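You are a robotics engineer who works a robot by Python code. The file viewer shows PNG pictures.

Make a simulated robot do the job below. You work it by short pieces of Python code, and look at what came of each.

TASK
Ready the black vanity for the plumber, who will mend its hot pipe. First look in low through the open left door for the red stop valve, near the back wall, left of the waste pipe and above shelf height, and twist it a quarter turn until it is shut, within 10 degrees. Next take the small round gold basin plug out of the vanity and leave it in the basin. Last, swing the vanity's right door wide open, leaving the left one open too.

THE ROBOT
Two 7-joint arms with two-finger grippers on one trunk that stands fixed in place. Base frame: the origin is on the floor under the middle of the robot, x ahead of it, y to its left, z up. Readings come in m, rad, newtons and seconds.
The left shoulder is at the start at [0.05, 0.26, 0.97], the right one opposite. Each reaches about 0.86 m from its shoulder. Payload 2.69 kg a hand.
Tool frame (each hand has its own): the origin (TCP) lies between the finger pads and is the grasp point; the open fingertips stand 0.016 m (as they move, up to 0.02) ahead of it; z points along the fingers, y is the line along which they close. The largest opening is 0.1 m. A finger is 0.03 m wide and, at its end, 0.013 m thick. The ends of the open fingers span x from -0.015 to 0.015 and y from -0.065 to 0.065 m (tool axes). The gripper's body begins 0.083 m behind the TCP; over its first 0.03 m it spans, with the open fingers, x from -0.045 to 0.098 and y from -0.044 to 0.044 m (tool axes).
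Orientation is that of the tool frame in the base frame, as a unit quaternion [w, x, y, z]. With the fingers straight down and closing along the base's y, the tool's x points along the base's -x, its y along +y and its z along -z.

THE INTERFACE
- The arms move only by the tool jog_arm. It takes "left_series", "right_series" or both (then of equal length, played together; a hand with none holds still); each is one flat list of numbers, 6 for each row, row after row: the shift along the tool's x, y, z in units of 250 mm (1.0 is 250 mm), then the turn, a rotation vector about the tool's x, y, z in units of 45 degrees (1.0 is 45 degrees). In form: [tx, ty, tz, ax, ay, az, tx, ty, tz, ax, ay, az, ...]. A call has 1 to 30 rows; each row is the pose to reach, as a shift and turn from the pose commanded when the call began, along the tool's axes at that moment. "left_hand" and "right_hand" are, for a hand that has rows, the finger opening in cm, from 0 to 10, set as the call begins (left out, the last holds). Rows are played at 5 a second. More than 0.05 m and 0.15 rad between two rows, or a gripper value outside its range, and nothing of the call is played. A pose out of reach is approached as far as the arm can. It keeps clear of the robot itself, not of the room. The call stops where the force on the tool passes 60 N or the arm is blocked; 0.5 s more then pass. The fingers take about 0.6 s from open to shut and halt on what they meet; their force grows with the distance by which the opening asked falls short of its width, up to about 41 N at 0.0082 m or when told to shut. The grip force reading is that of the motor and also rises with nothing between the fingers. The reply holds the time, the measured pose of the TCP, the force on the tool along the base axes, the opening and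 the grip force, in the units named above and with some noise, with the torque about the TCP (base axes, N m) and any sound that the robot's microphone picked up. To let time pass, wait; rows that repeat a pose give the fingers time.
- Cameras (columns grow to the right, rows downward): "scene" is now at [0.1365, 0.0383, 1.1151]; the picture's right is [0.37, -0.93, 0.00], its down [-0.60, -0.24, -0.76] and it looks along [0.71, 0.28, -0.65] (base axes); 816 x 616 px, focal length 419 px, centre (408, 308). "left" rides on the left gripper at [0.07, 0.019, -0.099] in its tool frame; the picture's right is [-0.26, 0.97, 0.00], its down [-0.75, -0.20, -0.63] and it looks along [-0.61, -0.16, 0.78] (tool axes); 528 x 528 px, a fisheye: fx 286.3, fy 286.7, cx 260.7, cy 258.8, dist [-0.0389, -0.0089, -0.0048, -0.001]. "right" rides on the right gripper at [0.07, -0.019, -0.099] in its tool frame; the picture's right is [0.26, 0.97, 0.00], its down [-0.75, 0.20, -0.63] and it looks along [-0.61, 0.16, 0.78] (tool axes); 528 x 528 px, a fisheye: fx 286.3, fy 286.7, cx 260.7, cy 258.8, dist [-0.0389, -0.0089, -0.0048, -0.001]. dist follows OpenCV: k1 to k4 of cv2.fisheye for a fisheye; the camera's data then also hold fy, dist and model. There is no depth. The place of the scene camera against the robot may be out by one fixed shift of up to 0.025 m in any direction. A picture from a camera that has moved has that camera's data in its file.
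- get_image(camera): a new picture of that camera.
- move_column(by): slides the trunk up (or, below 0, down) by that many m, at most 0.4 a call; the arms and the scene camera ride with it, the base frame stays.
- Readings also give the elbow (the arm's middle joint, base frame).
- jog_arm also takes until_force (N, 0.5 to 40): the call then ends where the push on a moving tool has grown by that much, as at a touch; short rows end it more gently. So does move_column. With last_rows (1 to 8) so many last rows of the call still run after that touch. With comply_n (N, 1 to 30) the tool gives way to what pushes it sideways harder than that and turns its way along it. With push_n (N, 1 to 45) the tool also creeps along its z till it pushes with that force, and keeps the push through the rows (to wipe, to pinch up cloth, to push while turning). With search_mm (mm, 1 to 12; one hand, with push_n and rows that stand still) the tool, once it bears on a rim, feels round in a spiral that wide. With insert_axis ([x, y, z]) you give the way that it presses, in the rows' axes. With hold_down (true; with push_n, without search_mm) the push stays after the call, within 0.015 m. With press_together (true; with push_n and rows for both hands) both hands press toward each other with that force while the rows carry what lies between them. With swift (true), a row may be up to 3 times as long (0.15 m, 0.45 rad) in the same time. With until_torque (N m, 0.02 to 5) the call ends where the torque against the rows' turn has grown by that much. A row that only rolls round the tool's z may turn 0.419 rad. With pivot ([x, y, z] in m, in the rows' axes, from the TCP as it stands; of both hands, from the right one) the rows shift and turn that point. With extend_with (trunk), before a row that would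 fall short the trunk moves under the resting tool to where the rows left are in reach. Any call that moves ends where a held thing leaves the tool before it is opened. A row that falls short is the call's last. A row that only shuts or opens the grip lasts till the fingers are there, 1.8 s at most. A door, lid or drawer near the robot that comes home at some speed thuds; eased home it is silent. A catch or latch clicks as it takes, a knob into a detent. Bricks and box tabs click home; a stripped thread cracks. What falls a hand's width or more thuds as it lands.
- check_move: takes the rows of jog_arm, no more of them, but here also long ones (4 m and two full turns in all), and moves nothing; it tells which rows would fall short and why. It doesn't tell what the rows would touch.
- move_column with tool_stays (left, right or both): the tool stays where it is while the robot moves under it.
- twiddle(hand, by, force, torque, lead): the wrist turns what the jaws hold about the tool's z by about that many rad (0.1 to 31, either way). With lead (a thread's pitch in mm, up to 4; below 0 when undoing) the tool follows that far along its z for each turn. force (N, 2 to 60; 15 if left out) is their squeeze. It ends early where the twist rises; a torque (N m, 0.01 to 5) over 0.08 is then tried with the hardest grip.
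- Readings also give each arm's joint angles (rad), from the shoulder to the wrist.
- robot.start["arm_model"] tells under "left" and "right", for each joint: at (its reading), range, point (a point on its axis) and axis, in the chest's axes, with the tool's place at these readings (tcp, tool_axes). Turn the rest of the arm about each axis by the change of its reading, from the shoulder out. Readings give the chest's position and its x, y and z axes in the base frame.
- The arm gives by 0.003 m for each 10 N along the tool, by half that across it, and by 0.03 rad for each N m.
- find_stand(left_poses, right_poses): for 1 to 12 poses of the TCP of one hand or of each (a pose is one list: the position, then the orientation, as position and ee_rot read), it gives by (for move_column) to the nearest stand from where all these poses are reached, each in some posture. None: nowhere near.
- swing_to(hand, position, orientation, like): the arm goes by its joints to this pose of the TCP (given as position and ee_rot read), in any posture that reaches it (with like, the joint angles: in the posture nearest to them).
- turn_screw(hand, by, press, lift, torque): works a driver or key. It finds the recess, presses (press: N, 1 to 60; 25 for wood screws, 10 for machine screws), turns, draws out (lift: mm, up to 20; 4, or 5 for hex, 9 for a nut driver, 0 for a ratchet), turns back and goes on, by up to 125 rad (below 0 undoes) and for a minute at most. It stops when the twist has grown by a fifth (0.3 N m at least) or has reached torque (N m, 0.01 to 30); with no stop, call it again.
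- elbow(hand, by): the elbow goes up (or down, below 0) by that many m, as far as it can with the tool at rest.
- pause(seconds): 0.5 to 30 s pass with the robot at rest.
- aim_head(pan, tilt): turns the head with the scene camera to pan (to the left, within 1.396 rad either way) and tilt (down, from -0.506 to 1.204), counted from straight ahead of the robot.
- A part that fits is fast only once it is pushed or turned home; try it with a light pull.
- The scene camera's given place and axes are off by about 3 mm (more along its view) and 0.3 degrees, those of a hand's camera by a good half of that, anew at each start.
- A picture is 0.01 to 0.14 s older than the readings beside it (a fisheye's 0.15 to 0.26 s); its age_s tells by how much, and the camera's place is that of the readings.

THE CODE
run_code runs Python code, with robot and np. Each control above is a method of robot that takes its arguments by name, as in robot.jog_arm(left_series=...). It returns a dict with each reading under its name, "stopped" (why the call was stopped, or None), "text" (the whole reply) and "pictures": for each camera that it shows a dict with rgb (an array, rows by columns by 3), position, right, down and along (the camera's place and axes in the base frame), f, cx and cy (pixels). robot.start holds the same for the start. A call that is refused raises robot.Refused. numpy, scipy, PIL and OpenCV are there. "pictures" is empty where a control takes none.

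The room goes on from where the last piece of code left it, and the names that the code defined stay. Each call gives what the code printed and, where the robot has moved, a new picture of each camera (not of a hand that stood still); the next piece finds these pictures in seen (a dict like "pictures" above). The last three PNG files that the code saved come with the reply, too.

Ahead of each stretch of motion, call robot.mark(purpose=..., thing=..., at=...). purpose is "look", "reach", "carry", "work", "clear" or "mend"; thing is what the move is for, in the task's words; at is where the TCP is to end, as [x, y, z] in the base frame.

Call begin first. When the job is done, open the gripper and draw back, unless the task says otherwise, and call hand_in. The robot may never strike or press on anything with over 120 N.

Request:
begin()

```text
The code runs in /workdir/runs/start0.
time_s: 0.0
left_position: [0.3489, 0.4612, 1.0932]
left_ee_rot: [0.0, -0.001, 1.0, 0.0]
left_wrist_force: [-0.1, -0.4, -0.4]
left_wrist_torque: [0.0, 0.0, -0.01]
left_finger_gap: 0.0999
left_grip_force: 0.1
left_joint angles: [2.154, -0.305, 1.244, 1.569, 0.953, 2.011, 1.641]
left_elbow: [0.3131, 0.1803, 1.1493]
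right_position: [0.372, 0.0668, 1.0588]
right_ee_rot: [0.0, 0.0, 1.0, 0.0]
right_wrist_force: [0.6, -0.1, -0.6]
right_wrist_torque: [-0.02, 0.0, 0.0]
right_finger_gap: 0.1
right_grip_force: 0.0
right_joint angles: [2.073, -0.051, -1.246, 1.29, -1.134, 1.96, -1.632]
right_elbow: [0.3352, -0.224, 1.1314]
trunk travel left (down, up): [-0.028, 0.295]
chest position: [0.0005, -0.0002, 0.9695]
chest axes: [[1.0, 0.0004, 0.0], [-0.0004, 1.0, 0.0], [0.0, 0.0, 1.0]]
head pan, tilt: [0.379, 0.705]
at 0 s; pictures: scene, right, left
```

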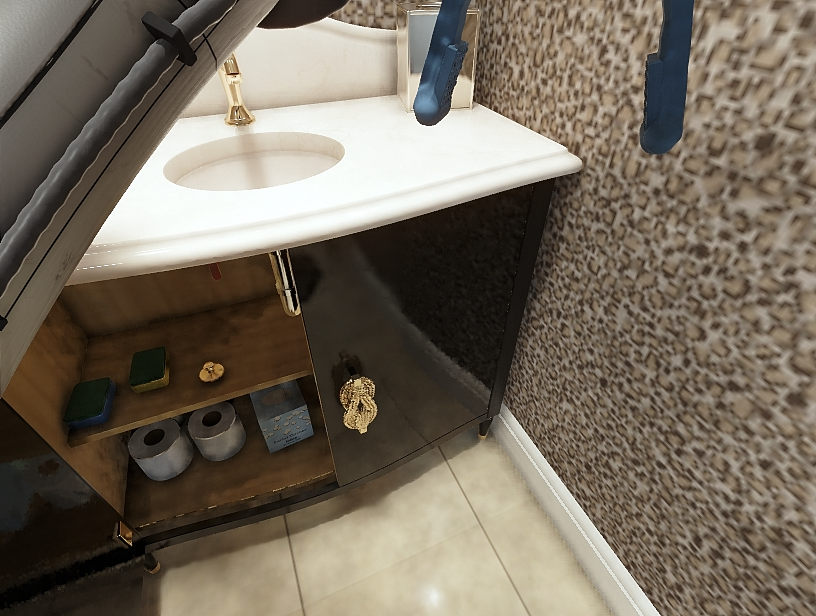

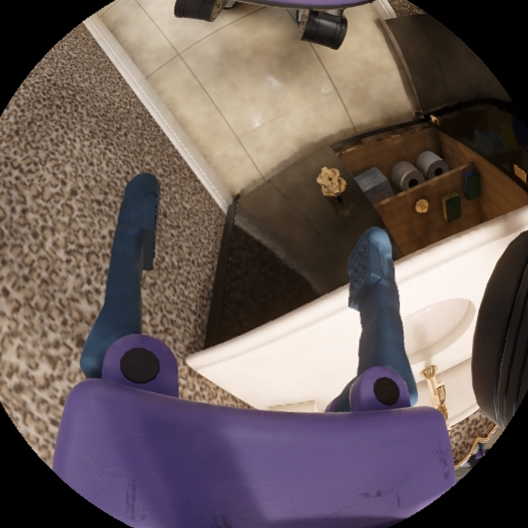

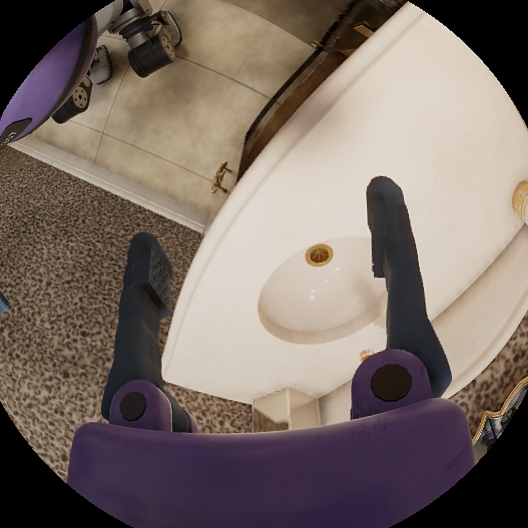

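```python
import json
s=robot.start
for k,v in s.items():
    if k not in('pictures','text'): print(k, v)
for c,p in s['pictures'].items():
    print(c,{k:(v if k!='rgb' else v.shape) for k,v in p.items()})
print([m for m in dir(robot) if not m.startswith('_')])
```

```text
stopped None
time_s 0.0
left_position [0.3489, 0.4612, 1.0932]
left_ee_rot [0.0, -0.001, 1.0, 0.0]
left_wrist_force [-0.1, -0.4, -0.4]
left_wrist_torque [0.0, 0.0, -0.01]
left_finger_gap 0.0999
left_grip_force 0.1
left_joint angles [2.154, -0.305, 1.244, 1.569, 0.953, 2.011, 1.641]
left_elbow [0.3131, 0.1803, 1.1493]
right_position [0.372, 0.0668, 1.0588]
right_ee_rot [0.0, 0.0, 1.0, 0.0]
right_wrist_force [0.6, -0.1, -0.6]
right_wrist_torque [-0.02, 0.0, 0.0]
right_finger_gap 0.1
right_grip_force 0.0
right_joint angles [2.073, -0.051, -1.246, 1.29, -1.134, 1.96, -1.632]
right_elbow [0.3352, -0.224, 1.1314]
trunk travel left (down, up) [-0.028, 0.295]
chest position [0.0005, -0.0002, 0.9695]
chest axes [[1.0, 0.0004, 0.0], [-0.0004, 1.0, 0.0], [0.0, 0.0, 1.0]]
head pan, tilt [0.379, 0.705]
arm_model {'left': {'at': [2.15426, -0.30613, 1.24477, 1.56957, 0.95225, 2.00992, 1.64078], 'range': [[-1.15192, 2.96706], [-0.40143, 2.56563], [-2.56563, 2.56563], [0.03491, 2.51327], [-2.86234, 2.86234], [-2.00713, 2.00713], [-3.00197, 3.00197]], 'point': [[0.05, 0.1914, 0.0], [0.05, 0.26, 0.0], [0.1288, 0.2302, 0.052], [0.3138, 0.1786, 0.1818], [0.3362, 0.265, 0.2359], [0.3498, 0.4615, 0.3284], [0.3498, 0.4615, 0.2734]], 'axis': [[0.0, -1.0, 0.0], [-0.5509, 0.0, 0.8346], [-0.7958, 0.3013, -0.5253], [-0.6024, -0.3054, 0.7374], [-0.0628, -0.9029, -0.4252], [-0.9976, 0.0693, 0.0001], [0.0, 0.0, 1.0]], 'slides': [False, False, False, False, False, False, False], 'tcp': [0.3498, 0.4615, 0.1234], 'tool_axes': [[-1.0,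 -0.0006, 0.0], [-0.0006, 1.0, 0.0], [0.0, 0.0, -1.0]]}, 'right': {'at': [2.07328, -0.05061, -1.24669, 1.2891, -1.13481, 1.96035, -1.63136], 'range': [[-1.15192, 2.96706], [-0.40143, 2.56563], [-2.56563, 2.56563], [0.03491, 2.51327], [-2.86234, 2.86234], [-2.00713, 2.00713], [-3.00197, 3.00197]], 'point': [[0.05, -0.1914, 0.0], [0.05, -0.26, 0.0], [0.1367, -0.255, 0.0476], [0.3349, -0.2244, 0.1638], [0.3585, -0.1341, 0.2105], [0.3706, 0.0668, 0.2931], [0.3706, 0.0668, 0.2381]], 'axis': [[0.0, -1.0, 0.0], [0.4815, 0.0, -0.8764], [0.8753, 0.0506, 0.4809], [-0.4423, -0.3181, 0.8385], [0.0556, 0.9235, 0.3797], [-0.9982, 0.0601, -0.0001], [0.0001, -0.0001, -1.0]], 'slides': [False, False, False, False, False, False, False], 'tcp': [0.3706, 0.0668, 0.0881], 'tool_axes': [[-1.0, -0.0004, -0.0001], [-0.0004, 1.0, -0.0001], [0.0001, -0.0001, -1.0]]}}
scene {'position': array([0.1365, 0.0383, 1.1151]), 'right': array([ 0.3693, -0.9293,  0.    ]), 'down': array([-0.6024, -0.2394, -0.7615]), 'along': array([ 0.7076,  0.2812, -0.6482]), 'f': 419.4, 'cx': 408.0, 'cy': 308.0, 'age_s': 0.046, 'rgb': (616, 816, 3)}
right {'position': array([0.2996, 0.0471, 1.1564]), 'right': array([-0.2589,  0.9659, -0.0014]), 'down': array([0.7498, 0.2018, 0.63  ]), 'along': array([ 0.6088,  0.1621, -0.7765]), 'f': 286.3, 'cx': 260.7, 'cy': 258.8, 'fy': 286.7, 'dist': array([-0.0389, -0.0089, -0.0048, -0.001 ]), 'model': 'fisheye', 'age_s': 0.22, 'rgb': (528, 528, 3)}
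left {'position': array([0.2801, 0.4813, 1.1912]), 'right': array([ 2.568e-01,  9.664e-01, -3.000e-04]), 'down': array([ 0.7505, -0.1992,  0.6302]), 'along': array([ 0.609 , -0.162 , -0.7765]), 'f': 286.3, 'cx': 260.7, 'cy': 258.8, 'fy': 286.7, 'dist': array([-0.0389, -0.0089, -0.0048, -0.001 ]), 'model': 'fisheye', 'age_s': 0.196, 'rgb': (528, 528, 3)}
['Refused', 'start']
at 0 s; pictures: none, as the robot has not moved
```

```python
import cv2, numpy as np
from PIL import Image, ImageDraw
from scipy.spatial.transform import Rotation as Rot
np.set_printoptions(precision=4,suppress=True)
def ray(p,u,v):
    if p.get('model')=='fisheye':
        K=np.array([[p['f'],0,p['cx']],[0,p['fy'],p['cy']],[0,0,1.]])
        xd=(u-p['cx'])/p['f']; yd=(v-p['cy'])/p['fy']; rd=np.hypot(xd,yd); k=p['dist']
        th=rd
        for _ in range(50):
            f=th*(1+k[0]*th**2+k[1]*th**4+k[2]*th**6+k[3]*th**8)-rd
            df=1+3*k[0]*th**2+5*k[1]*th**4+7*k[2]*th**6+9*k[3]*th**8
            th-=f/df
        if rd<1e-9: d=np.array([0,0,1.])
        else: d=np.array([np.sin(th)*xd/rd,np.sin(th)*yd/rd,np.cos(th)])
    else:
        d=np.array([(u-p['cx'])/p['f'],(v-p['cy'])/p['f'],1.])
    w=d[0]*np.array(p['right'])+d[1]*np.array(p['down'])+d[2]*np.array(p['along'])
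    return np.array(p['position'],float), w/np.linalg.norm(w)
def proj(p,X):
    d=np.array(X,float)-np.array(p['position'])
    x,y,z=d@np.array(p['right']),d@np.array(p['down']),d@np.array(p['along'])
    if p.get('model')=='fisheye':
        r=np.hypot(x,y); th=np.arctan2(r,z); k=p['dist']
        rd=th*(1+k[0]*th**2+k[1]*th**4+k[2]*th**6+k[3]*th**8)
        return np.array([p['cx']+p['f']*rd*x/max(r,1e-9),p['cy']+p['fy']*rd*y/max(r,1e-9)])
    return np.array([p['cx']+p['f']*x/z,p['cy']+p['f']*y/z])
def tri(obs,verbose=True):
    A=np.zeros((3,3));b=np.zeros(3)
    rs=[ray(*o) for o in obs]
    for o,d in rs:
        M=np.eye(3)-np.outer(d,d);A+=M;b+=M@o
    X=np.linalg.solve(A,b)
    res=[np.linalg.norm(np.cross(X-o,d)) for o,d in rs]
    if verbose: print(X,'res',np.round(res,4))
    return X
def onz(p,u,v,z):
    o,d=ray(p,u,v); return o+d*(z-o[2])/d[2]
def crop(p,box,scale,name,gamma=1.0,grid=20):
    x0,y0,x1,y1=box
    a=p['rgb'][y0:y1,x0:x1].astype(float)/255
    a=(a**gamma*255).astype(np.uint8)
    im=Image.fromarray(a).resize(((x1-x0)*scale,(y1-y0)*scale),Image.BICUBIC)
    dr=ImageDraw.Draw(im)
    for x in range((x0+grid-1)//grid*grid,x1,grid):
        X=(x-x0+.5)*scale; dr.line([(X,0),(X,6)],fill=(0,255,255)); dr.text((X+2,6),str(x),fill=(0,255,255))
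        for y in range((y0+grid-1)//grid*grid,y1,grid):
            Y=(y-y0+.5)*scale; dr.point([(X,Y),(X+1,Y),(X,Y+1),(X-1,Y),(X,Y-1)],fill=(0,255,255))
    for y in range((y0+grid-1)//grid*grid,y1,grid):
        Y=(y-y0+.5)*scale; dr.line([(0,Y),(6,Y)],fill=(0,255,255)); dr.text((8,Y-4),str(y),fill=(0,255,255))
    im.save(name); return im
P0=robot.start['pictures']
crop(P0['scene'],(0,220,420,616),3,'a.png',0.7)
crop(P0['right'],(280,0,528,280),4,'b.png',0.7)
crop(P0['left'],(140,0,440,300),4,'c.png',0.7)
```

```text
at 0 s; pictures: a.png, b.png, c.png
```

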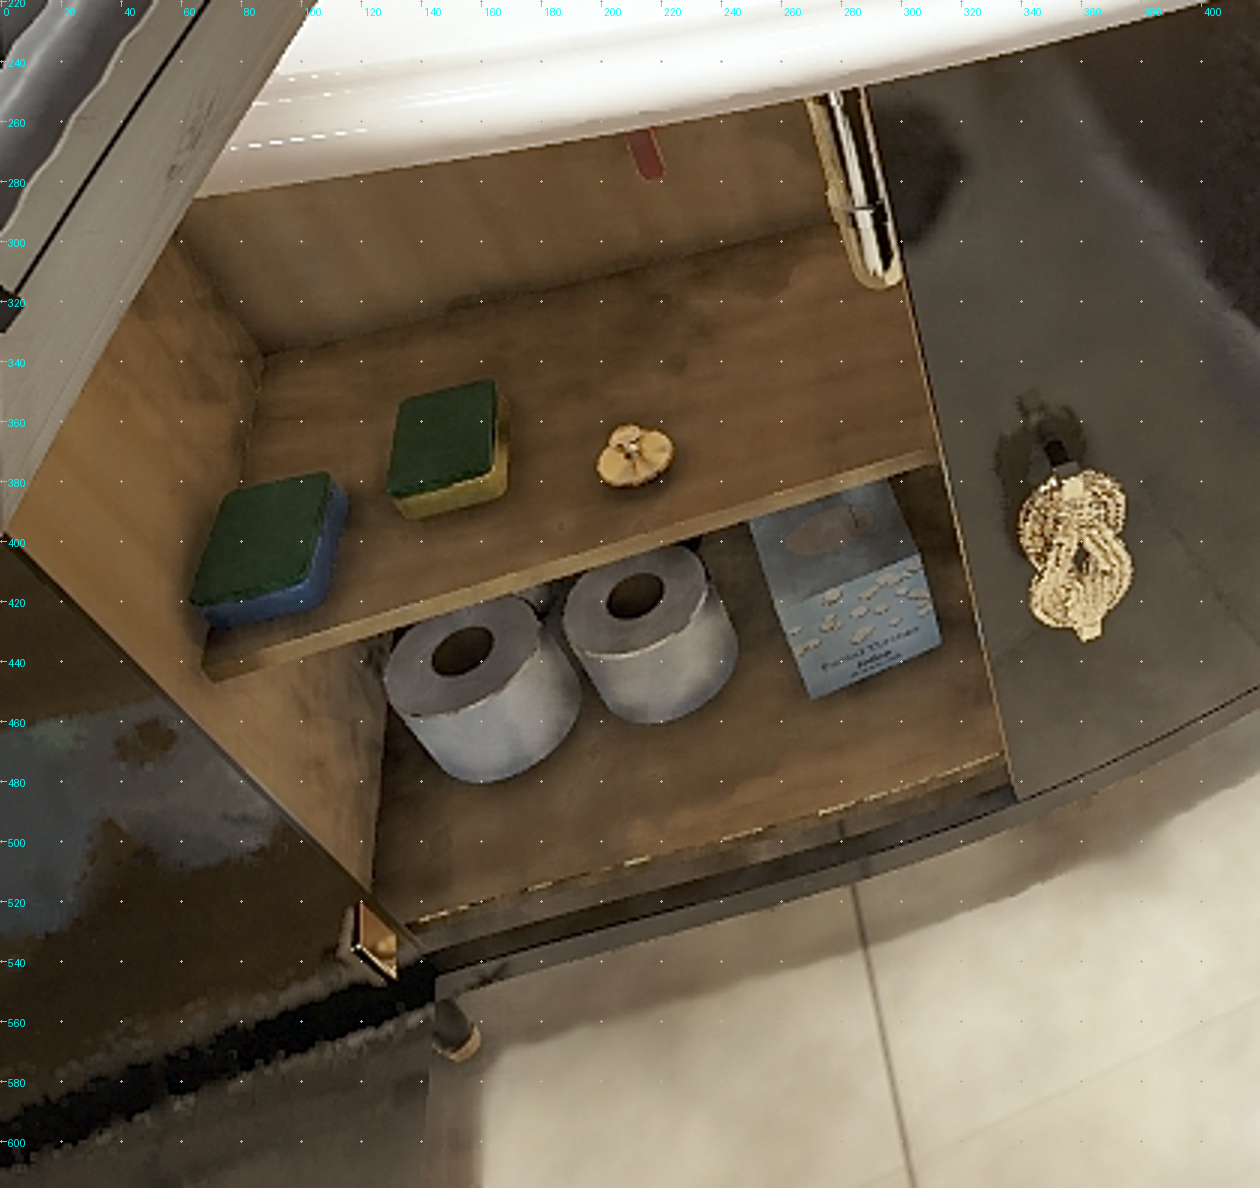

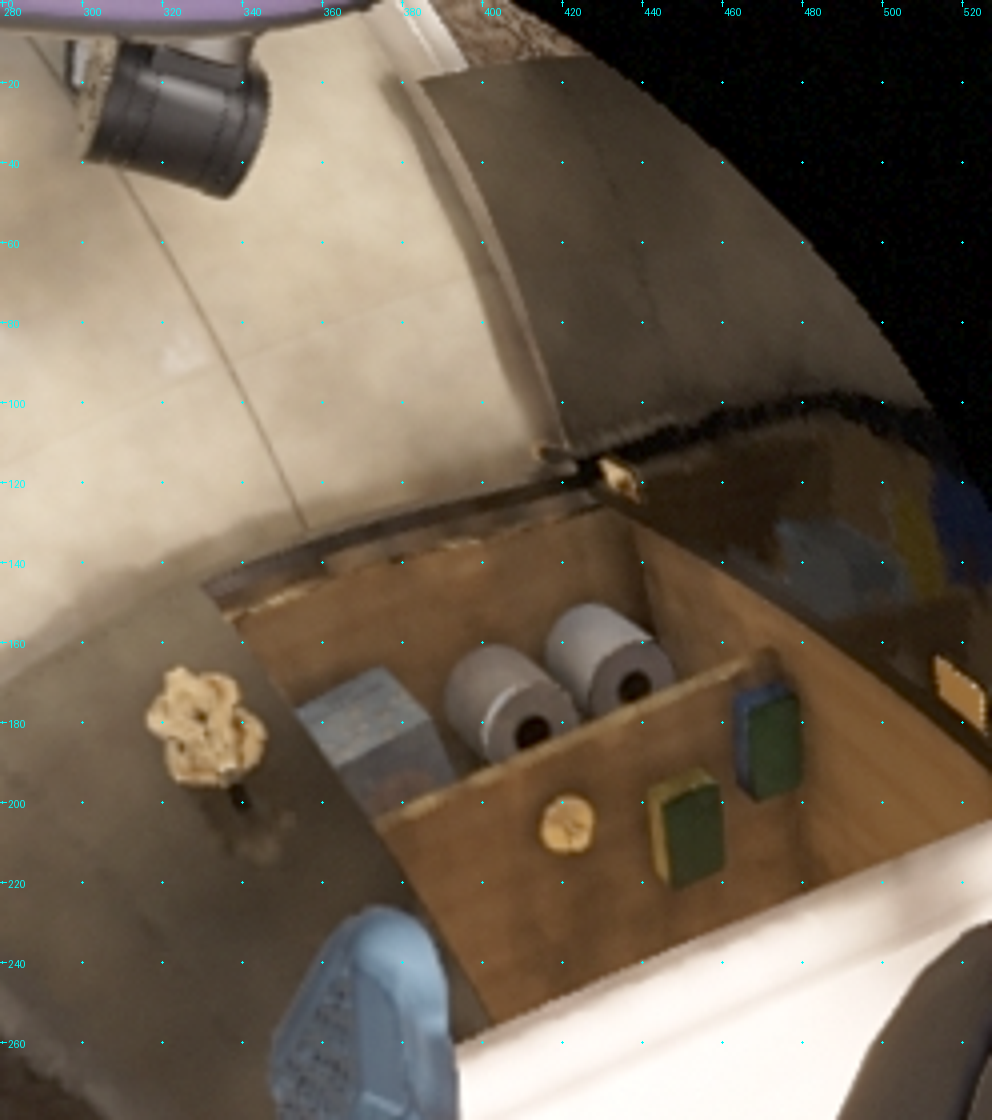

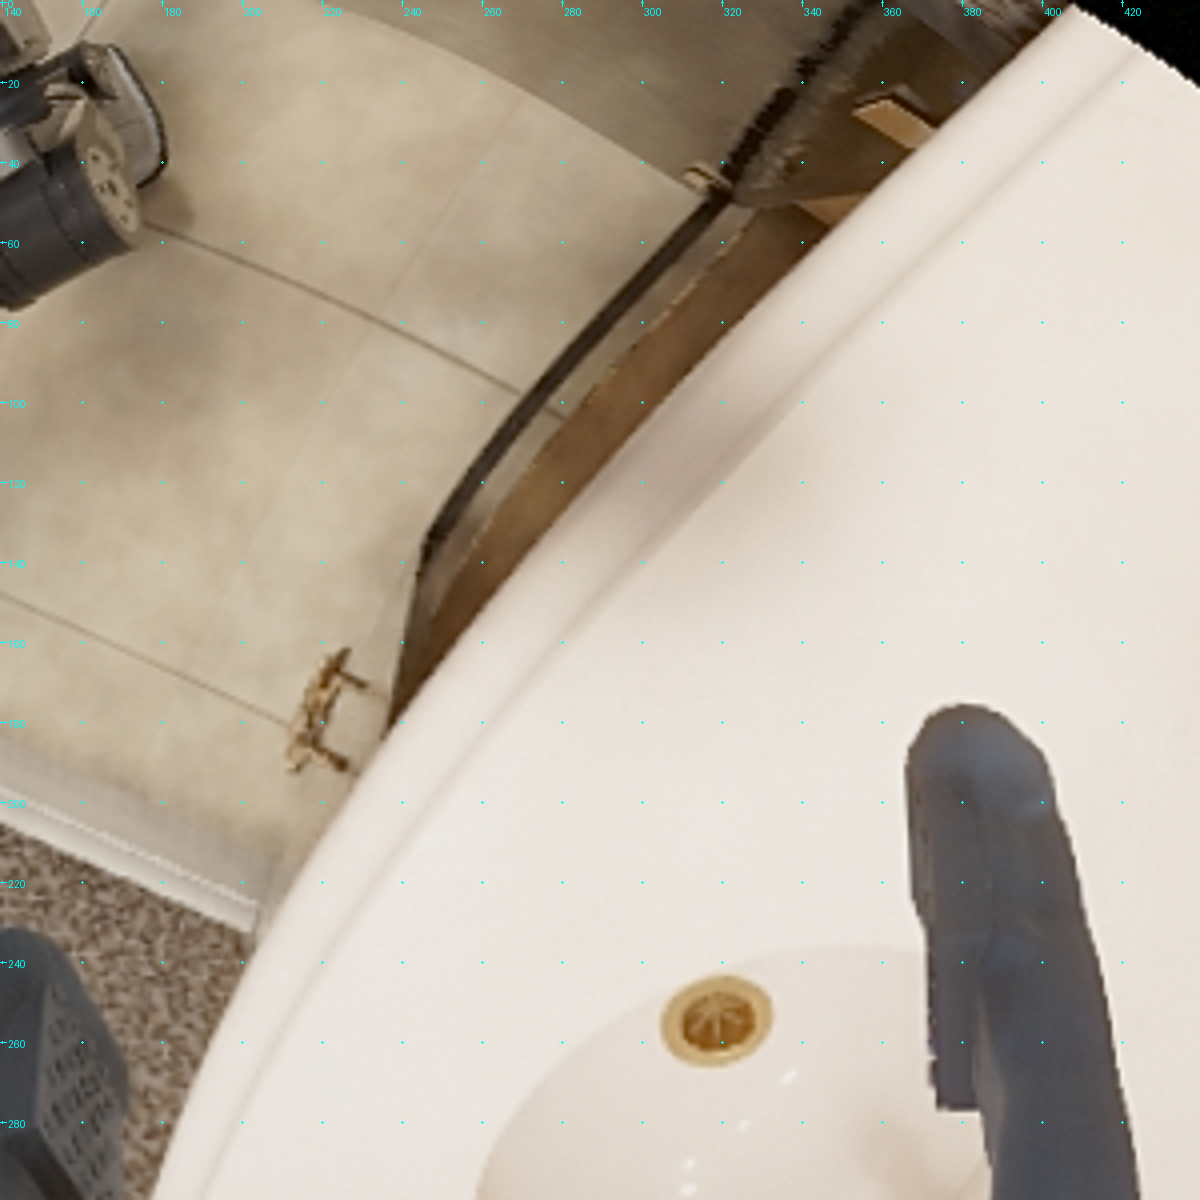

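```python
S,R,L=P0['scene'],P0['right'],P0['left']
crop(S,(140,0,600,260),3,'a.png',1.5)
crop(R,(160,140,500,440),4,'b.png',1.0)
crop(L,(140,150,528,440),3,'c.png',1.5)
print('plug');tri([(S,211,371),(R,421,205.5)])
print('door bottom corner');tri([(S,338,486),(R,330,146),(L,245,135)]);tri([(R,330,146),(L,245,135)])
print('left foot');tri([(S,153,568),(R,414,112.5),(L,314,43)]);tri([(R,414,112.5),(L,314,43)])
print('roll1');tri([(S,153.5,437),(R,437.5,170.5)])
print('roll2');tri([(S,211,417.5),(R,412,182.5)])
print('shelf front left');tri([(S,67,441),(R,471,165)])
print('counter corner');tri([(S,581,162),(R,187,358),(L,162,380)]);tri([(R,187,358),(L,162,380)])
```

```text
plug
[0.5077 0.6055 0.4764] res [0.003 0.003]
door bottom corner
[0.5102 0.3599 0.176 ] res [0.0037 0.0059 0.0024]
[0.5108 0.3601 0.1656] res [0.0036 0.0036]
left foot
[0.2338 0.7026 0.0439] res [0.0077 0.0107 0.0166]
[0.2289 0.7106 0.0194] res [0.0127 0.0127]
roll1
[0.4012 0.7178 0.3323] res [0.0038 0.0038]
roll2
[0.4851 0.6391 0.3316] res [0.0043 0.0043]
shelf front left
[0.308  0.7859 0.4137] res [0.0071 0.0071]
counter corner
[0.8929 0.0274 0.8406] res [0.0041 0.0165 0.0132]
[0.8917 0.0289 0.8394] res [0.0148 0.0148]
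at 0 s; pictures: a.png, b.png, c.png
```

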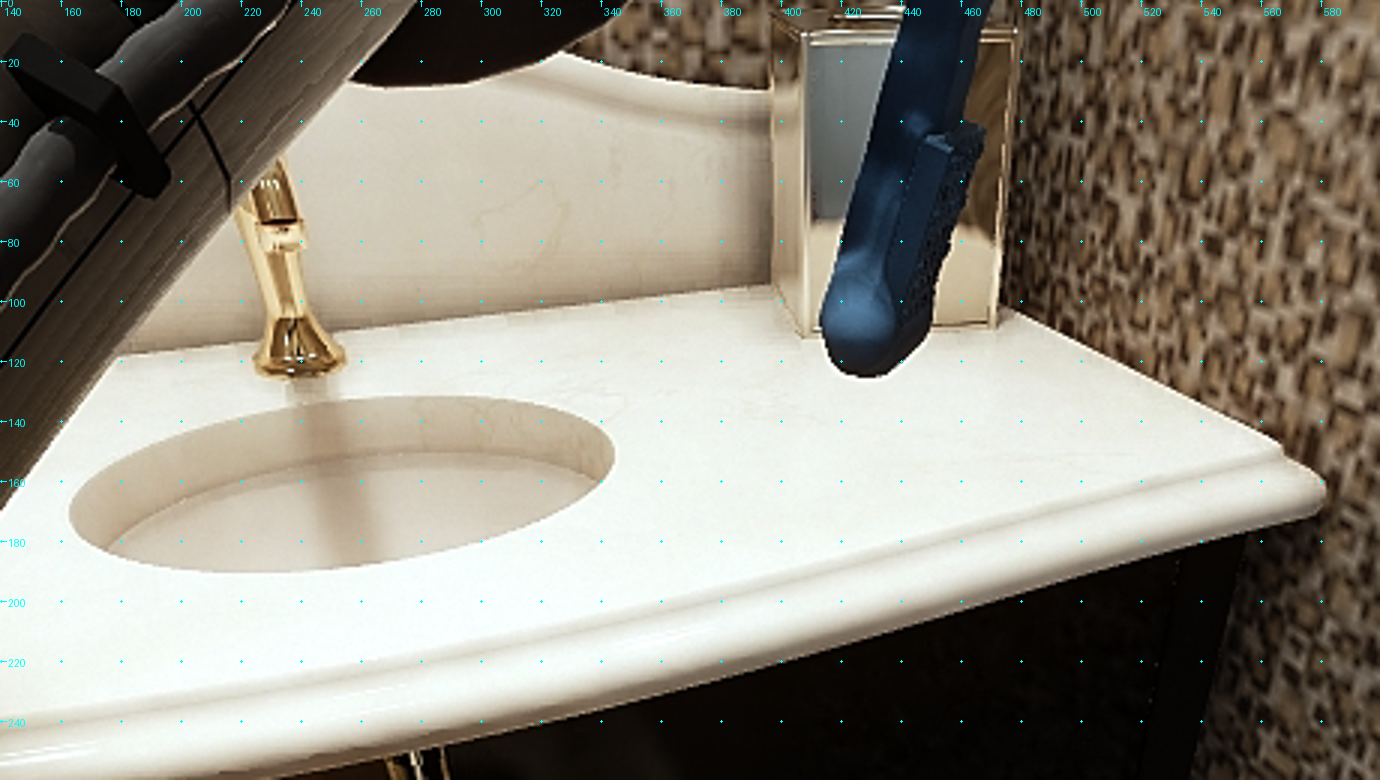

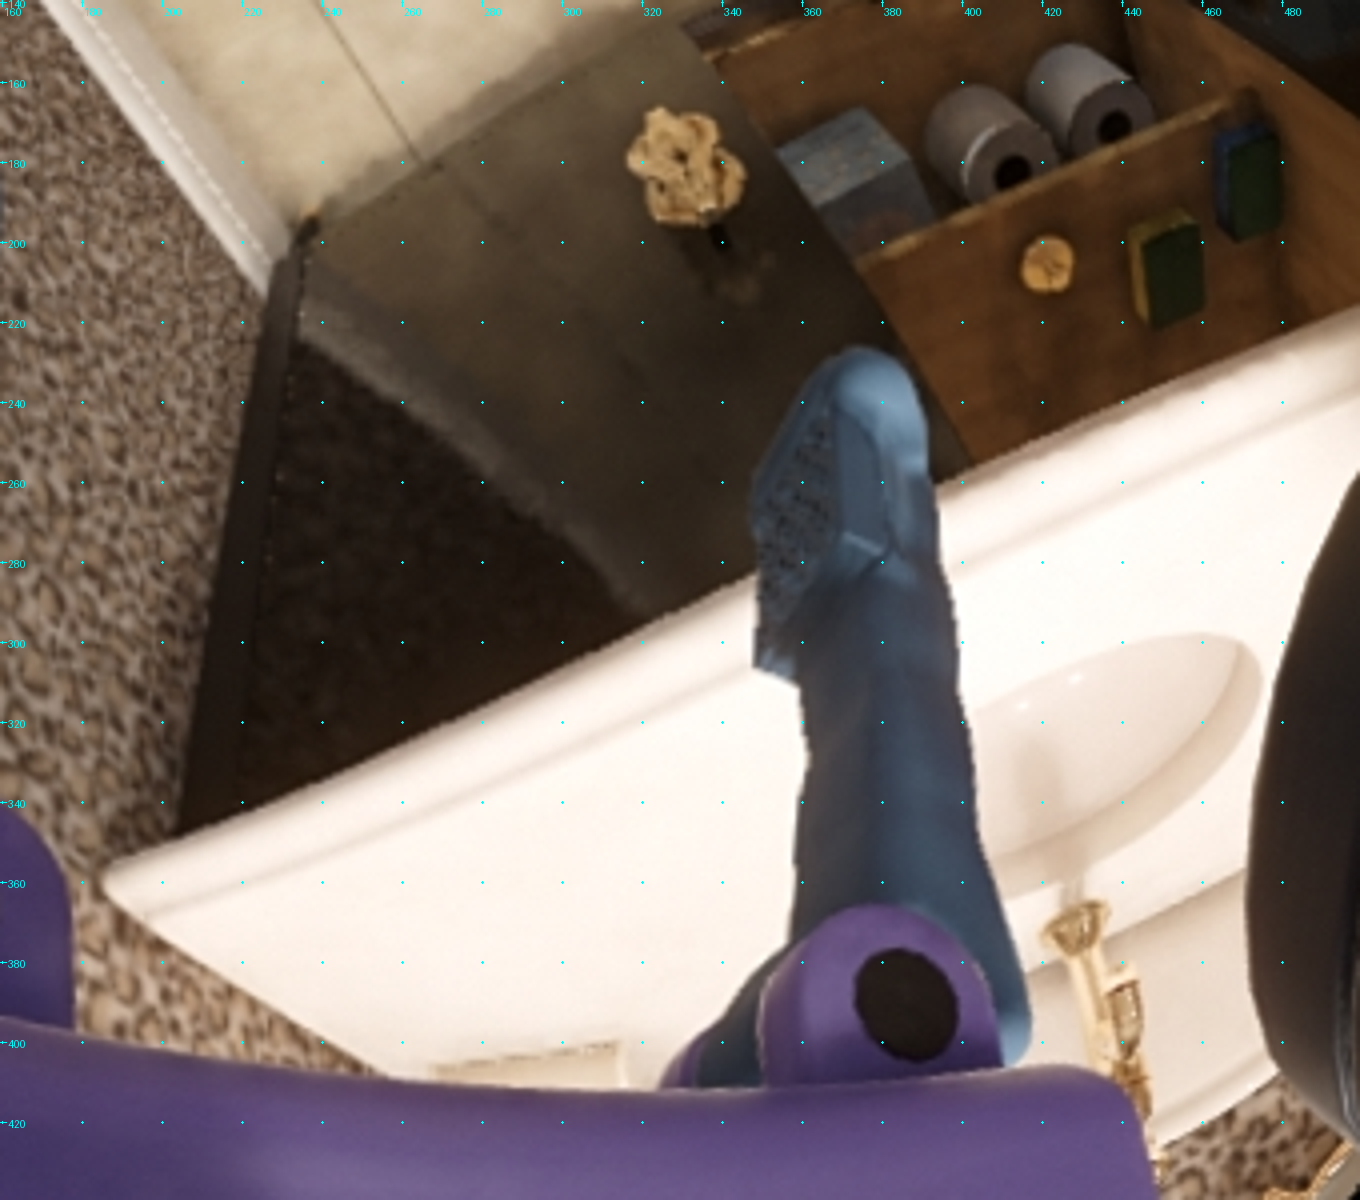

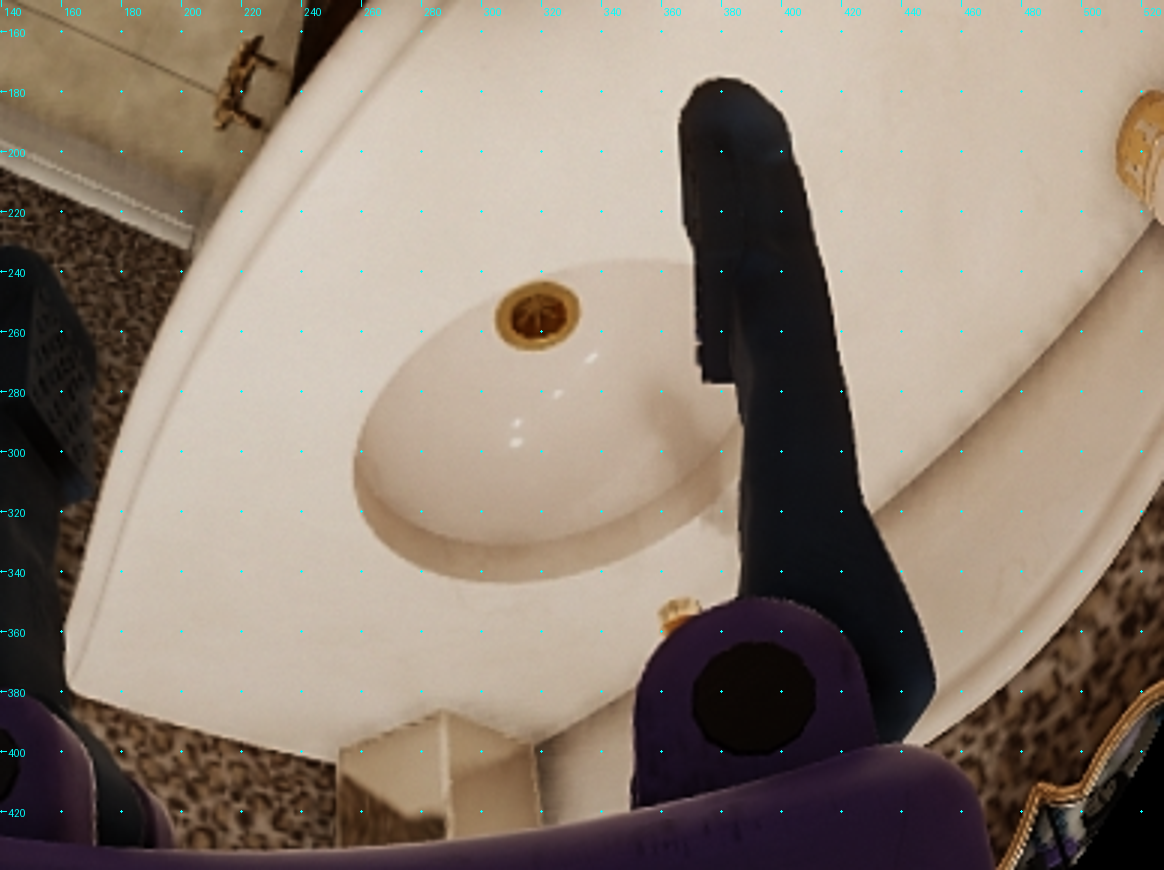

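```python
def ang(a,b): d=b-a; return np.degrees(np.arctan2(d[1],d[0]))
for nm,p,pts in [('S tile',S,[(284,516),(304,615)]),('S tile2',S,[(440,448),(530,612)]),('R tile',R,[(287,10),(356,131)]),('R tile2',R,[(170,36),(264,178)]),('L tile',L,[(176,56),(269,97)]),('L tile2',L,[(141,148),(211,180)])]:
    a,b=[onz(p,*q,0) for q in pts]; print(nm,a,b,ang(a,b))
print('feet'); print(onz(S,154,571,0),onz(R,413,112,0),onz(L,312,42,0)); print(onz(S,483,438,0),onz(R,237.5,191,0))
print('handle top post');tri([(S,351,370),(R,338.5,197.5),(L,224,190)])
print('handle top tip');tri([(S,357,381),(R,332,193),(L,212,191)])
print('handle bottom tip');tri([(S,363,431),(R,324,167.5),(L,225.5,162)])
print('box corner');tri([(S,409,111),(R,314.5,399.5),(L,287,386.5)])
print('box corner2');tri([(S,471,109),(R,268,406),(L,252,399)])
```

```text
S tile [0.4622 0.5136 0.    ] [0.2984 0.3494 0.    ] -134.94413889221627
S tile2 [0.7972 0.1994 0.    ] [ 0.4881 -0.1128  0.    ] -134.71645732383382
R tile [0.0174 0.0724 0.    ] [0.4377 0.4958 0.    ] 45.208134858939665
R tile2 [ 0.2204 -0.3414  0.    ] [0.7671 0.1856 0.    ] 43.952734963203135
L tile [0.1147 0.173  0.    ] [0.4149 0.4797 0.    ] 45.6100826380664
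L tile2 [ 0.4541 -0.1242  0.    ] [0.713  0.1331 0.    ] 44.82788402147411
feet
[0.2417 0.7256 0.    ] [0.2409 0.7157 0.    ] [0.2094 0.7078 0.    ]
[0.8767 0.0898 0.    ] [ 0.8582  0.0883 -0.    ]
handle top post
[0.5499 0.3122 0.5485] res [0.0079 0.0079 0.0034]
handle top tip
[0.5371 0.2879 0.5545] res [0.0033 0.0044 0.0032]
handle bottom tip
[0.5365 0.3008 0.3817] res [0.012  0.0062 0.0077]
box corner
[0.9612 0.369  0.8682] res [0.0066 0.0066 0.0018]
box corner2
[1.0212 0.2576 0.869 ] res [0.0054 0.0047 0.0012]
at 0 s; pictures: none, as the robot has not moved
```

```python
c45=np.sqrt(.5)
Rv=np.array([[c45,-c45,0],[c45,c45,0],[0,0,1]]) # columns U,V,Z
def toV(X): return Rv.T@np.array(X,float)
def toB(W): return Rv@np.array(W,float)
print('left door free bottom corner',toV(onz(R,385,19,0.17)),'hinge',toV(onz(R,422,113,0.17)),toV(onz(S,145,545,0.17)), toV(onz(L,318,48,0.17)))
print('door bottom centre',toV(onz(S,338,486,0.17)),toV(onz(R,330,146,.17)),toV(onz(L,245,135,.17)))
print('right hinge bottom',toV(onz(S,487,413,0.17)),toV(onz(R,237,200,.17)))
for z in (0.42,0.44,0.46,0.48):
    print(z,'shelf FL',toV(onz(S,67,441,z)),toV(onz(R,471,167,z)),'FR',toV(onz(S,308,370,z)),toV(onz(R,376,207,z)),'BL',toV(onz(S,87,337,z)),'BR',toV(onz(S,275,293,z)),'plug',toV(onz(S,211,372,z)),toV(onz(R,421,205,z)))
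print('counter')
for q in [(566,148),(480,170),(400,190),(300,213),(200,231),(140,238),(476,102),(396,95),(180,117)]:
    print(q,toV(onz(S,*q,0.868)))
print('basin')
for q in [(163,170),(344,150),(280,131.5),(225,190),(238,135),(270,186),(238,118)]:
    print(q,toV(onz(S,*q,0.868)))
for q in [(257.5,305),(310,343),(350,236),(300,246),(370,322)]:
    print(q,toV(onz(L,*q,0.868)))
o,d=ray(S,216,278);o,d=toV(o),toV(d)
for U in(.85,.9,.95,1.0,1.05): print('valve tip',o+d*(U-o[0])/d[0])
o,d=ray(L,318.5,254.5);o,d=toV(o),toV(d)
for U in(.8,.82,.84,.86,.88): print('drain',o+d*(U-o[0])/d[0])
```

```text
left door free bottom corner [0.2331 0.3201 0.17  ] hinge [0.6295 0.2989 0.17  ] [0.6591 0.298  0.17  ] [0.662  0.3143 0.17  ]
door bottom centre [ 0.6224 -0.1077  0.17  ] [ 0.6113 -0.1046  0.17  ] [ 0.6181 -0.1081  0.17  ]
right hinge bottom [ 0.6594 -0.5316  0.17  ] [ 0.6388 -0.5131  0.17  ]
0.42 shelf FL [0.7739 0.3419 0.42  ] [0.7711 0.324  0.42  ] FR [ 0.7683 -0.1102  0.42  ] [ 0.7616 -0.0668  0.42  ] BL [1.0768 0.3462 0.42  ] BR [ 1.0707 -0.0913  0.42  ] plug [0.8459 0.0842 0.42  ] [0.8275 0.0871 0.42  ]
0.44 shelf FL [0.7552 0.3301 0.44  ] [0.7568 0.3104 0.44  ] FR [ 0.7497 -0.109   0.44  ] [ 0.7476 -0.0698  0.44  ] BL [1.0494 0.3342 0.44  ] BR [ 1.0434 -0.0906  0.44  ] plug [0.8252 0.0798 0.44  ] [0.8117 0.0799 0.44  ]
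0.46 shelf FL [0.7365 0.3182 0.46  ] [0.7425 0.2967 0.46  ] FR [ 0.7312 -0.1079  0.46  ] [ 0.7336 -0.0728  0.46  ] BL [1.022  0.3223 0.46  ] BR [ 1.0162 -0.09    0.46  ] plug [0.8044 0.0754 0.46  ] [0.7959 0.0727 0.46  ]
0.48 shelf FL [0.7178 0.3064 0.48  ] [0.7282 0.2831 0.48  ] FR [ 0.7127 -0.1067  0.48  ] [ 0.7195 -0.0759  0.48  ] BL [0.9945 0.3103 0.48  ] BR [ 0.9889 -0.0894  0.48  ] plug [0.7836 0.071  0.48  ] [0.78   0.0654 0.48  ]
counter
(566, 148) [ 0.6604 -0.5844  0.868 ]
(480, 170) [ 0.6376 -0.4072  0.868 ]
(400, 190) [ 0.6214 -0.2723  0.868 ]
(300, 213) [ 0.6098 -0.1334  0.868 ]
(200, 231) [ 0.612  -0.0175  0.868 ]
(140, 238) [0.6222 0.0455 0.868 ]
(476, 102) [ 0.9594 -0.589   0.868 ]
(396, 95) [ 1.0808 -0.4528  0.868 ]
(180, 117) [ 1.0955 -0.0032  0.868 ]
basin
(163, 170) [0.8236 0.0241 0.868 ]
(344, 150) [ 0.7964 -0.2459  0.868 ]
(280, 131.5) [ 0.9308 -0.1669  0.868 ]
(225, 190) [ 0.7155 -0.0541  0.868 ]
(238, 135) [ 0.9411 -0.0955  0.868 ]
(270, 186) [ 0.7042 -0.1123  0.868 ]
(238, 118) [ 1.0439 -0.1066  0.868 ]
(257.5, 305) [ 0.7157 -0.1743  0.868 ]
(310, 343) [ 0.8663 -0.2242  0.868 ]
(350, 236) [0.7586 0.0149 0.868 ]
(300, 246) [ 0.7063 -0.0366  0.868 ]
(370, 322) [ 0.9333 -0.1147  0.868 ]
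valve tip [0.85   0.0097 0.6479]
valve tip [0.9    0.0151 0.6157]
valve tip [0.95   0.0205 0.5835]
valve tip [1.     0.026  0.5514]
valve tip [1.05   0.0314 0.5192]
drain [ 0.8    -0.0896  0.7693]
drain [ 0.82   -0.1073  0.737 ]
drain [ 0.84   -0.1251  0.7048]
drain [ 0.86   -0.1428  0.6725]
drain [ 0.88   -0.1605  0.6403]
at 0 s; pictures: none, as the robot has not moved
```

```python
from scipy.optimize import least_squares
AM=robot.start['arm_model']
def fk(q,hand='left',cz=0.9695):
    m=AM[hand]; Rr=np.eye(3); t=np.zeros(3); pts=[]
    for i in range(7):
        p=np.array(m['point'][i]); a=np.array(m['axis'][i]); a=a/np.linalg.norm(a)
        pts.append(Rr@p+t)
        Ri=Rot.from_rotvec(a*(q[i]-m['at'][i])).as_matrix(); ti=p-Ri@p
        t=Rr@ti+t; Rr=Rr@Ri
    off=np.array([0,0,cz])
    return Rr@np.array(m['tcp'])+t+off, Rr@np.array(m['tool_axes']).T, np.array(pts)+off
def ik(p,Rm,q0,hand='left',cz=0.9695,w=0.002,elb=None,we=0.02):
    rg=np.array(AM[hand]['range']); q0=np.clip(q0,rg[:,0]+1e-3,rg[:,1]-1e-3)
    def f(q):
        P,Q,pts=fk(q,hand,cz)
        r=[P-p,0.3*Rot.from_matrix(Q@Rm.T).as_rotvec(),w*(q-q0)]
        if elb is not None: r.append(we*(pts[3]-elb))
        return np.concatenate(r)
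    s=least_squares(f,q0,bounds=(rg[:,0],rg[:,1]))
    return s.x,np.linalg.norm(s.fun[:3]),np.linalg.norm(s.fun[3:6])/0.3
def quat(Rm):
    x,y,z,w=Rot.from_matrix(Rm).as_quat(); return [float(w),float(x),float(y),float(z)]
def qmat(q): return Rot.from_quat([q[1],q[2],q[3],q[0]]).as_matrix()
def toolR(yaw,pitch,roll):
    # vanity frame: yaw to the left of U, pitch down, roll about tool z (0: camera below)
    R0=np.array([[0,0,1],[0,1,0],[-1,0,0]],float)
    return Rv@Rot.from_euler('z',yaw,degrees=True).as_matrix()@Rot.from_euler('y',pitch,degrees=True).as_matrix()@R0@Rot.from_euler('z',roll,degrees=True).as_matrix()
q0=np.array(robot.start['left_joint angles'])
P,Q,pts=fk(np.zeros(7)); print(P,Q,pts)
for tgt,o in [((0.55,0.05,0.64),(0,0,0)),((0.65,0.05,0.64),(0,10,0)),((0.8,0.03,0.62),(0,0,0)),((0.95,0.02,0.62),(0,0,0))]:
    for seed in [(0.3,0.3,0.5,1.5,0,0,0),(0.3,0.3,0.5,1.5,1,0,2),(0.3,0.3,0.5,1.5,2.5,0.5,0.5)]:
        q,e1,e2=ik(toB(tgt),toolR(*o),np.array(seed,float),cz=0.9415)
        print(tgt,q,round(e1,4),round(e2,4),'elbow',toV(fk(q,cz=0.9415)[2][3]),fk(q,cz=0.9415)[2][3])
```

```text
[0.0498 0.26   0.1145] [[-1.      0.0001 -0.    ]
 [ 0.0001  1.      0.0002]
 [ 0.      0.0002 -1.    ]] [[0.05   0.1914 0.9695]
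 [0.05   0.26   0.9695]
 [0.05   0.26   0.8705]
 [0.0699 0.26   0.6395]
 [0.0498 0.26   0.5371]
 [0.0498 0.26   0.3195]
 [0.0498 0.26   0.2645]]
(0.55, 0.05, 0.64) [-0.5646 -0.0617  0.1006  2.1624 -1.5379 -0.6679  1.5317] 0.0001 0.0003 elbow [0.0934 0.2483 0.6526] [-0.1096  0.2417  0.6526]
(0.55, 0.05, 0.64) [-0.5727  0.1705 -0.0313  2.1622 -1.438  -0.906   1.56  ] 0.0 0.0002 elbow [0.1456 0.3005 0.6573] [-0.1095  0.3154  0.6573]
(0.55, 0.05, 0.64) [-0.5677  0.2574 -0.0821  2.1616  1.7377  0.9945 -1.564 ] 0.0 0.0001 elbow [0.1678 0.3164 0.6614] [-0.1051  0.3424  0.6614]
(0.65, 0.05, 0.64) [-0.0739 -0.4014  0.6282  2.0771 -0.4004 -0.371   0.1194] 0.0 0.0001 elbow [0.1309 0.0697 0.6328] [0.0433 0.1419 0.6328]
(0.65, 0.05, 0.64) [-0.3057  0.1021  0.2385  2.0772 -0.8556 -0.7384  1.0094] 0.0 0.0001 elbow [0.1896 0.2323 0.6231] [-0.0302  0.2983  0.6231]
(0.65, 0.05, 0.64) [-0.2896  0.8681 -0.2765  2.0769  2.4039  1.3257 -1.4946] 0.0 0.0001 elbow [0.3639 0.355  0.7277] [0.0063 0.5083 0.7277]
(0.8, 0.03, 0.62) [ 0.3285 -0.1658  0.8302  1.4725 -0.1802 -0.0105 -0.1704] 0.0 0.0001 elbow [0.2748 0.0365 0.6355] [0.1685 0.2201 0.6355]
(0.8, 0.03, 0.62) [ 0.0405  0.5295 -0.0366  1.4728 -1.1035 -0.7693  1.6606] 0.0 0.0002 elbow [0.3588 0.2437 0.6574] [0.0814 0.4261 0.6574]
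(0.8, 0.03, 0.62) [ 0.0615  0.6691 -0.2088  1.4722  2.1282  0.8958 -1.3837] 0.0 0.0001 elbow [0.3867 0.2658 0.6818] [0.0855 0.4614 0.6818]
(0.95, 0.02, 0.62) [ 0.7292  0.236   0.8372  0.6411 -0.0209  0.2565 -0.3674] 0.0001 0.0001 elbow [0.4405 0.0567 0.7137] [0.2714 0.3516 0.7137]
(0.95, 0.02, 0.62) [ 0.68    0.6699 -0.6325  0.6424 -1.1455 -0.6471  2.2004] 0.0001 0.0003 elbow [0.4846 0.1598 0.7448] [0.2297 0.4557 0.7448]
(0.95, 0.02, 0.62) [ 0.6193  0.5599 -0.2258  0.6403  1.6713  0.5268 -0.9963] 0.0 0.0001 elbow [0.4673 0.1429 0.7232] [0.2294 0.4315 0.7232]
at 0 s; pictures: none, as the robot has not moved
```

```python
def sdbox(W,lo,hi):
    lo=np.array(lo);hi=np.array(hi);d=np.maximum(lo-W,W-hi)
    return np.linalg.norm(np.maximum(d,0),axis=-1)+np.minimum(d.max(-1),0)
G=dict(shelf=0.465,shelfU=0.72,under=0.81)
def env(W):
    W=np.atleast_2d(W); Wc=W.copy(); Wc[:,0]-=0.245*(W[:,1]+0.107)**2
    D={}
    D['counter']=sdbox(Wc,(0.585,-0.6,G['under']),(1.2,0.39,0.868))
    D['ldoor']=sdbox(W,(0.22,0.29,0.15),(0.68,0.36,0.82))
    D['rdoor']=sdbox(Wc,(0.612,-0.55,0.15),(0.64,-0.105,0.82))
    D['handle']=sdbox(W,(0.57,-0.22,0.37),(0.62,-0.13,0.57))
    D['shelf']=sdbox(W,(G['shelfU'],-0.55,G['shelf']-0.025),(1.1,0.32,G['shelf']))
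    D['lwall']=sdbox(W,(0.66,0.295,0.15),(1.1,0.35,0.82))
    r=np.array([0.135,0.15,0.115]); e=(W-np.array([0.82,-0.107,0.83]))/r; k0=np.linalg.norm(e,axis=1);k1=np.linalg.norm(e/r,axis=1)
    D['bowl']=np.where(W[:,2]<0.83,k0*(k0-1)/k1,1)
    D['pipe']=sdbox(W,(0.82,-0.107,0.56),(1.05,-0.107,0.73))-0.025
    return D
def armspheres(q,hand='left',cz=0.9695,gap=0.1):
    P,Q,pts=fk(q,hand,cz); out=[]
    for t in np.linspace(0.3,1,6): out.append((pts[1]+t*(pts[3]-pts[1]),0.05,'upper'))
    for t in np.linspace(0,1,8): out.append((pts[3]+t*(pts[5]-pts[3]),0.048,'fore'))
    for z in(-0.16,-0.12): out.append((P+Q@np.array([0,0,z]),0.05,'body'))
    out.append((P+Q@np.array([0.075,0.02,-0.11]),0.035,'cam'))
    for s in(-1,1):
        for z in(0.005,-0.03,-0.06): out.append((P+Q@np.array([0,s*(gap/2+0.005 if z>-0.05 else max(0.035,gap/2)),z]),0.015,'finger'))
    return out
def clear(q,hand='left',cz=0.9695,gap=0.1,skip=()):
    sp=armspheres(q,hand,cz,gap); W=np.array([toV(s[0]) for s in sp]); r=np.array([s[1] for s in sp])
    D=env(W); best=[]
    for k,d in D.items():
        if k in skip: continue
        i=np.argmin(d-r); best.append((round(float((d-r)[i]),3),k,sp[i][2]))
    return sorted(best)[:2]
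qr0=np.array(robot.start['right_joint angles'])
def selfclear(q,qr,cz=0.9695):
    a=armspheres(q,'left',cz);b=armspheres(qr,'right',cz)
    return round(min(np.linalg.norm(x[0]-y[0])-x[1]-y[1] for x in a for y in b),3)
for tgt,o in [((0.60,0.05,0.60),(0,25,0)),((0.52,0.05,0.58),(0,35,0))]:
    q1,e1,e2=ik(toB(tgt),toolR(*o),np.array([0,-0.2,0.7,2,0,0,0.]))
    print(q1,e1)
    for t in np.linspace(0,1,11):
        q=q0+t*(q1-q0);P,Q,pts=fk(q)
        print(round(t,1),toV(P),toV(pts[5]),pts[3],clear(q),selfclear(q,qr0))
```

```text
[-0.2236 -0.4014  0.5227  2.1031 -0.4609 -0.5797  0.2611] 2.5081054007801804e-05
0.0 [0.5738 0.0791 1.093 ] [0.5738 0.0793 1.298 ] [0.3139 0.179  1.1513] [(0.205, 'counter', 'finger'), (0.246, 'ldoor', 'upper')] 0.01
0.1 [0.5952 0.1303 1.049 ] [0.6012 0.0427 1.2343] [0.348  0.1754 1.085 ] [(0.152, 'counter', 'finger'), (0.239, 'ldoor', 'upper')] -0.007
0.2 [0.6066 0.1737 1.0384] [0.6182 0.0135 1.1657] [0.3656 0.1717 1.0127] [(0.137, 'counter', 'finger'), (0.22, 'ldoor', 'finger')] -0.001
0.3 [0.6199 0.1922 1.0502] [ 0.6248 -0.0079  1.0943] [0.366  0.168  0.9386] [(0.123, 'counter', 'fore'), (0.179, 'rdoor', 'fore')] 0.058
0.4 [0.6419 0.1781 1.064 ] [ 0.6212 -0.0215  1.0222] [0.3492 0.1642 0.8665] [(0.067, 'counter', 'fore'), (0.125, 'rdoor', 'fore')] 0.119
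0.5 [0.6716 0.1359 1.0577] [ 0.6076 -0.0272  0.9512] [0.3161 0.1603 0.8006] [(0.016, 'counter', 'fore'), (0.084, 'rdoor', 'fore')] 0.173
0.6 [0.7005 0.0797 1.0161] [ 0.5844 -0.0251  0.8836] [0.2688 0.1564 0.7444] [(-0.032, 'counter', 'fore'), (0.058, 'rdoor', 'fore')] 0.222
0.7 [0.7166 0.0288 0.9356] [ 0.5523 -0.0155  0.8213] [0.2098 0.1525 0.7009] [(-0.058, 'counter', 'cam'), (0.025, 'rdoor', 'cam')] 0.266
0.8 [0.7085 0.001  0.826 ] [0.5123 0.0008 0.7665] [0.1426 0.1484 0.6724] [(-0.039, 'counter', 'finger'), (0.02, 'bowl', 'finger')] 0.29
0.9 [0.6696 0.0074 0.7064] [0.4658 0.0231 0.7211] [0.0709 0.1444 0.6605] [(0.045, 'bowl', 'finger'), (0.049, 'rdoor', 'finger')] 0.309
1.0 [0.6  0.05 0.6 ] [0.4142 0.05   0.6866] [-0.0014  0.1403  0.6657] [(0.086, 'rdoor', 'finger'), (0.113, 'handle', 'finger')] 0.326
[-0.467  -0.4014  0.3187  2.2438 -0.5462 -0.7563  0.4352] 3.186536105276188e-05
0.0 [0.5738 0.0791 1.093 ] [0.5738 0.0793 1.298 ] [0.3139 0.179  1.1513] [(0.205, 'counter', 'finger'), (0.246, 'ldoor', 'upper')] 0.01
0.1 [0.5936 0.1364 1.0482] [0.5999 0.0422 1.2302] [0.3505 0.1752 1.078 ] [(0.15, 'counter', 'finger'), (0.238, 'ldoor', 'upper')] -0.008
0.2 [0.6012 0.1818 1.0434] [0.6138 0.0125 1.1584] [0.3672 0.1714 0.998 ] [(0.14, 'counter', 'finger'), (0.217, 'ldoor', 'finger')] 0.009
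0.3 [0.6117 0.1942 1.0632] [ 0.6159 -0.0096  1.0846] [0.3629 0.1674 0.9166] [(0.113, 'counter', 'fore'), (0.168, 'rdoor', 'fore')] 0.076
0.4 [0.6325 0.1671 1.0804] [ 0.6065 -0.0239  1.0107] [0.338  0.1633 0.8393] [(0.059, 'counter', 'fore'), (0.12, 'rdoor', 'fore')] 0.136
0.5 [0.6604 0.1095 1.0689] [ 0.5859 -0.0302  0.9387] [0.2943 0.1591 0.771 ] [(0.012, 'counter', 'fore'), (0.084, 'rdoor', 'fore')] 0.188
0.6 [0.6841 0.0423 1.0138] [ 0.5548 -0.0282  0.8713] [0.2347 0.1548 0.7164] [(-0.016, 'counter', 'fore'), (0.061, 'rdoor', 'fore')] 0.231
0.7 [ 0.6893 -0.0108  0.9169] [ 0.514  -0.0183  0.8109] [0.1634 0.1504 0.679 ] [(-0.05, 'counter', 'body'), (-0.009, 'rdoor', 'cam')] 0.266
0.8 [ 0.665  -0.0308  0.7952] [ 0.4652 -0.0009  0.7603] [0.0851 0.1459 0.6613] [(-0.04, 'counter', 'finger'), (0.028, 'rdoor', 'finger')] 0.297
0.9 [ 0.6071 -0.0094  0.6742] [0.4103 0.0224 0.7219] [0.0052 0.1414 0.6642] [(0.03, 'rdoor', 'finger'), (0.092, 'counter', 'finger')] 0.325
1.0 [0.52 0.05 0.58] [0.3521 0.05   0.6976] [-0.071   0.1368  0.6876] [(0.114, 'ldoor', 'upper'), (0.118, 'handle', 'finger')] 0.336
at 0 s; pictures: none, as the robot has not moved
```

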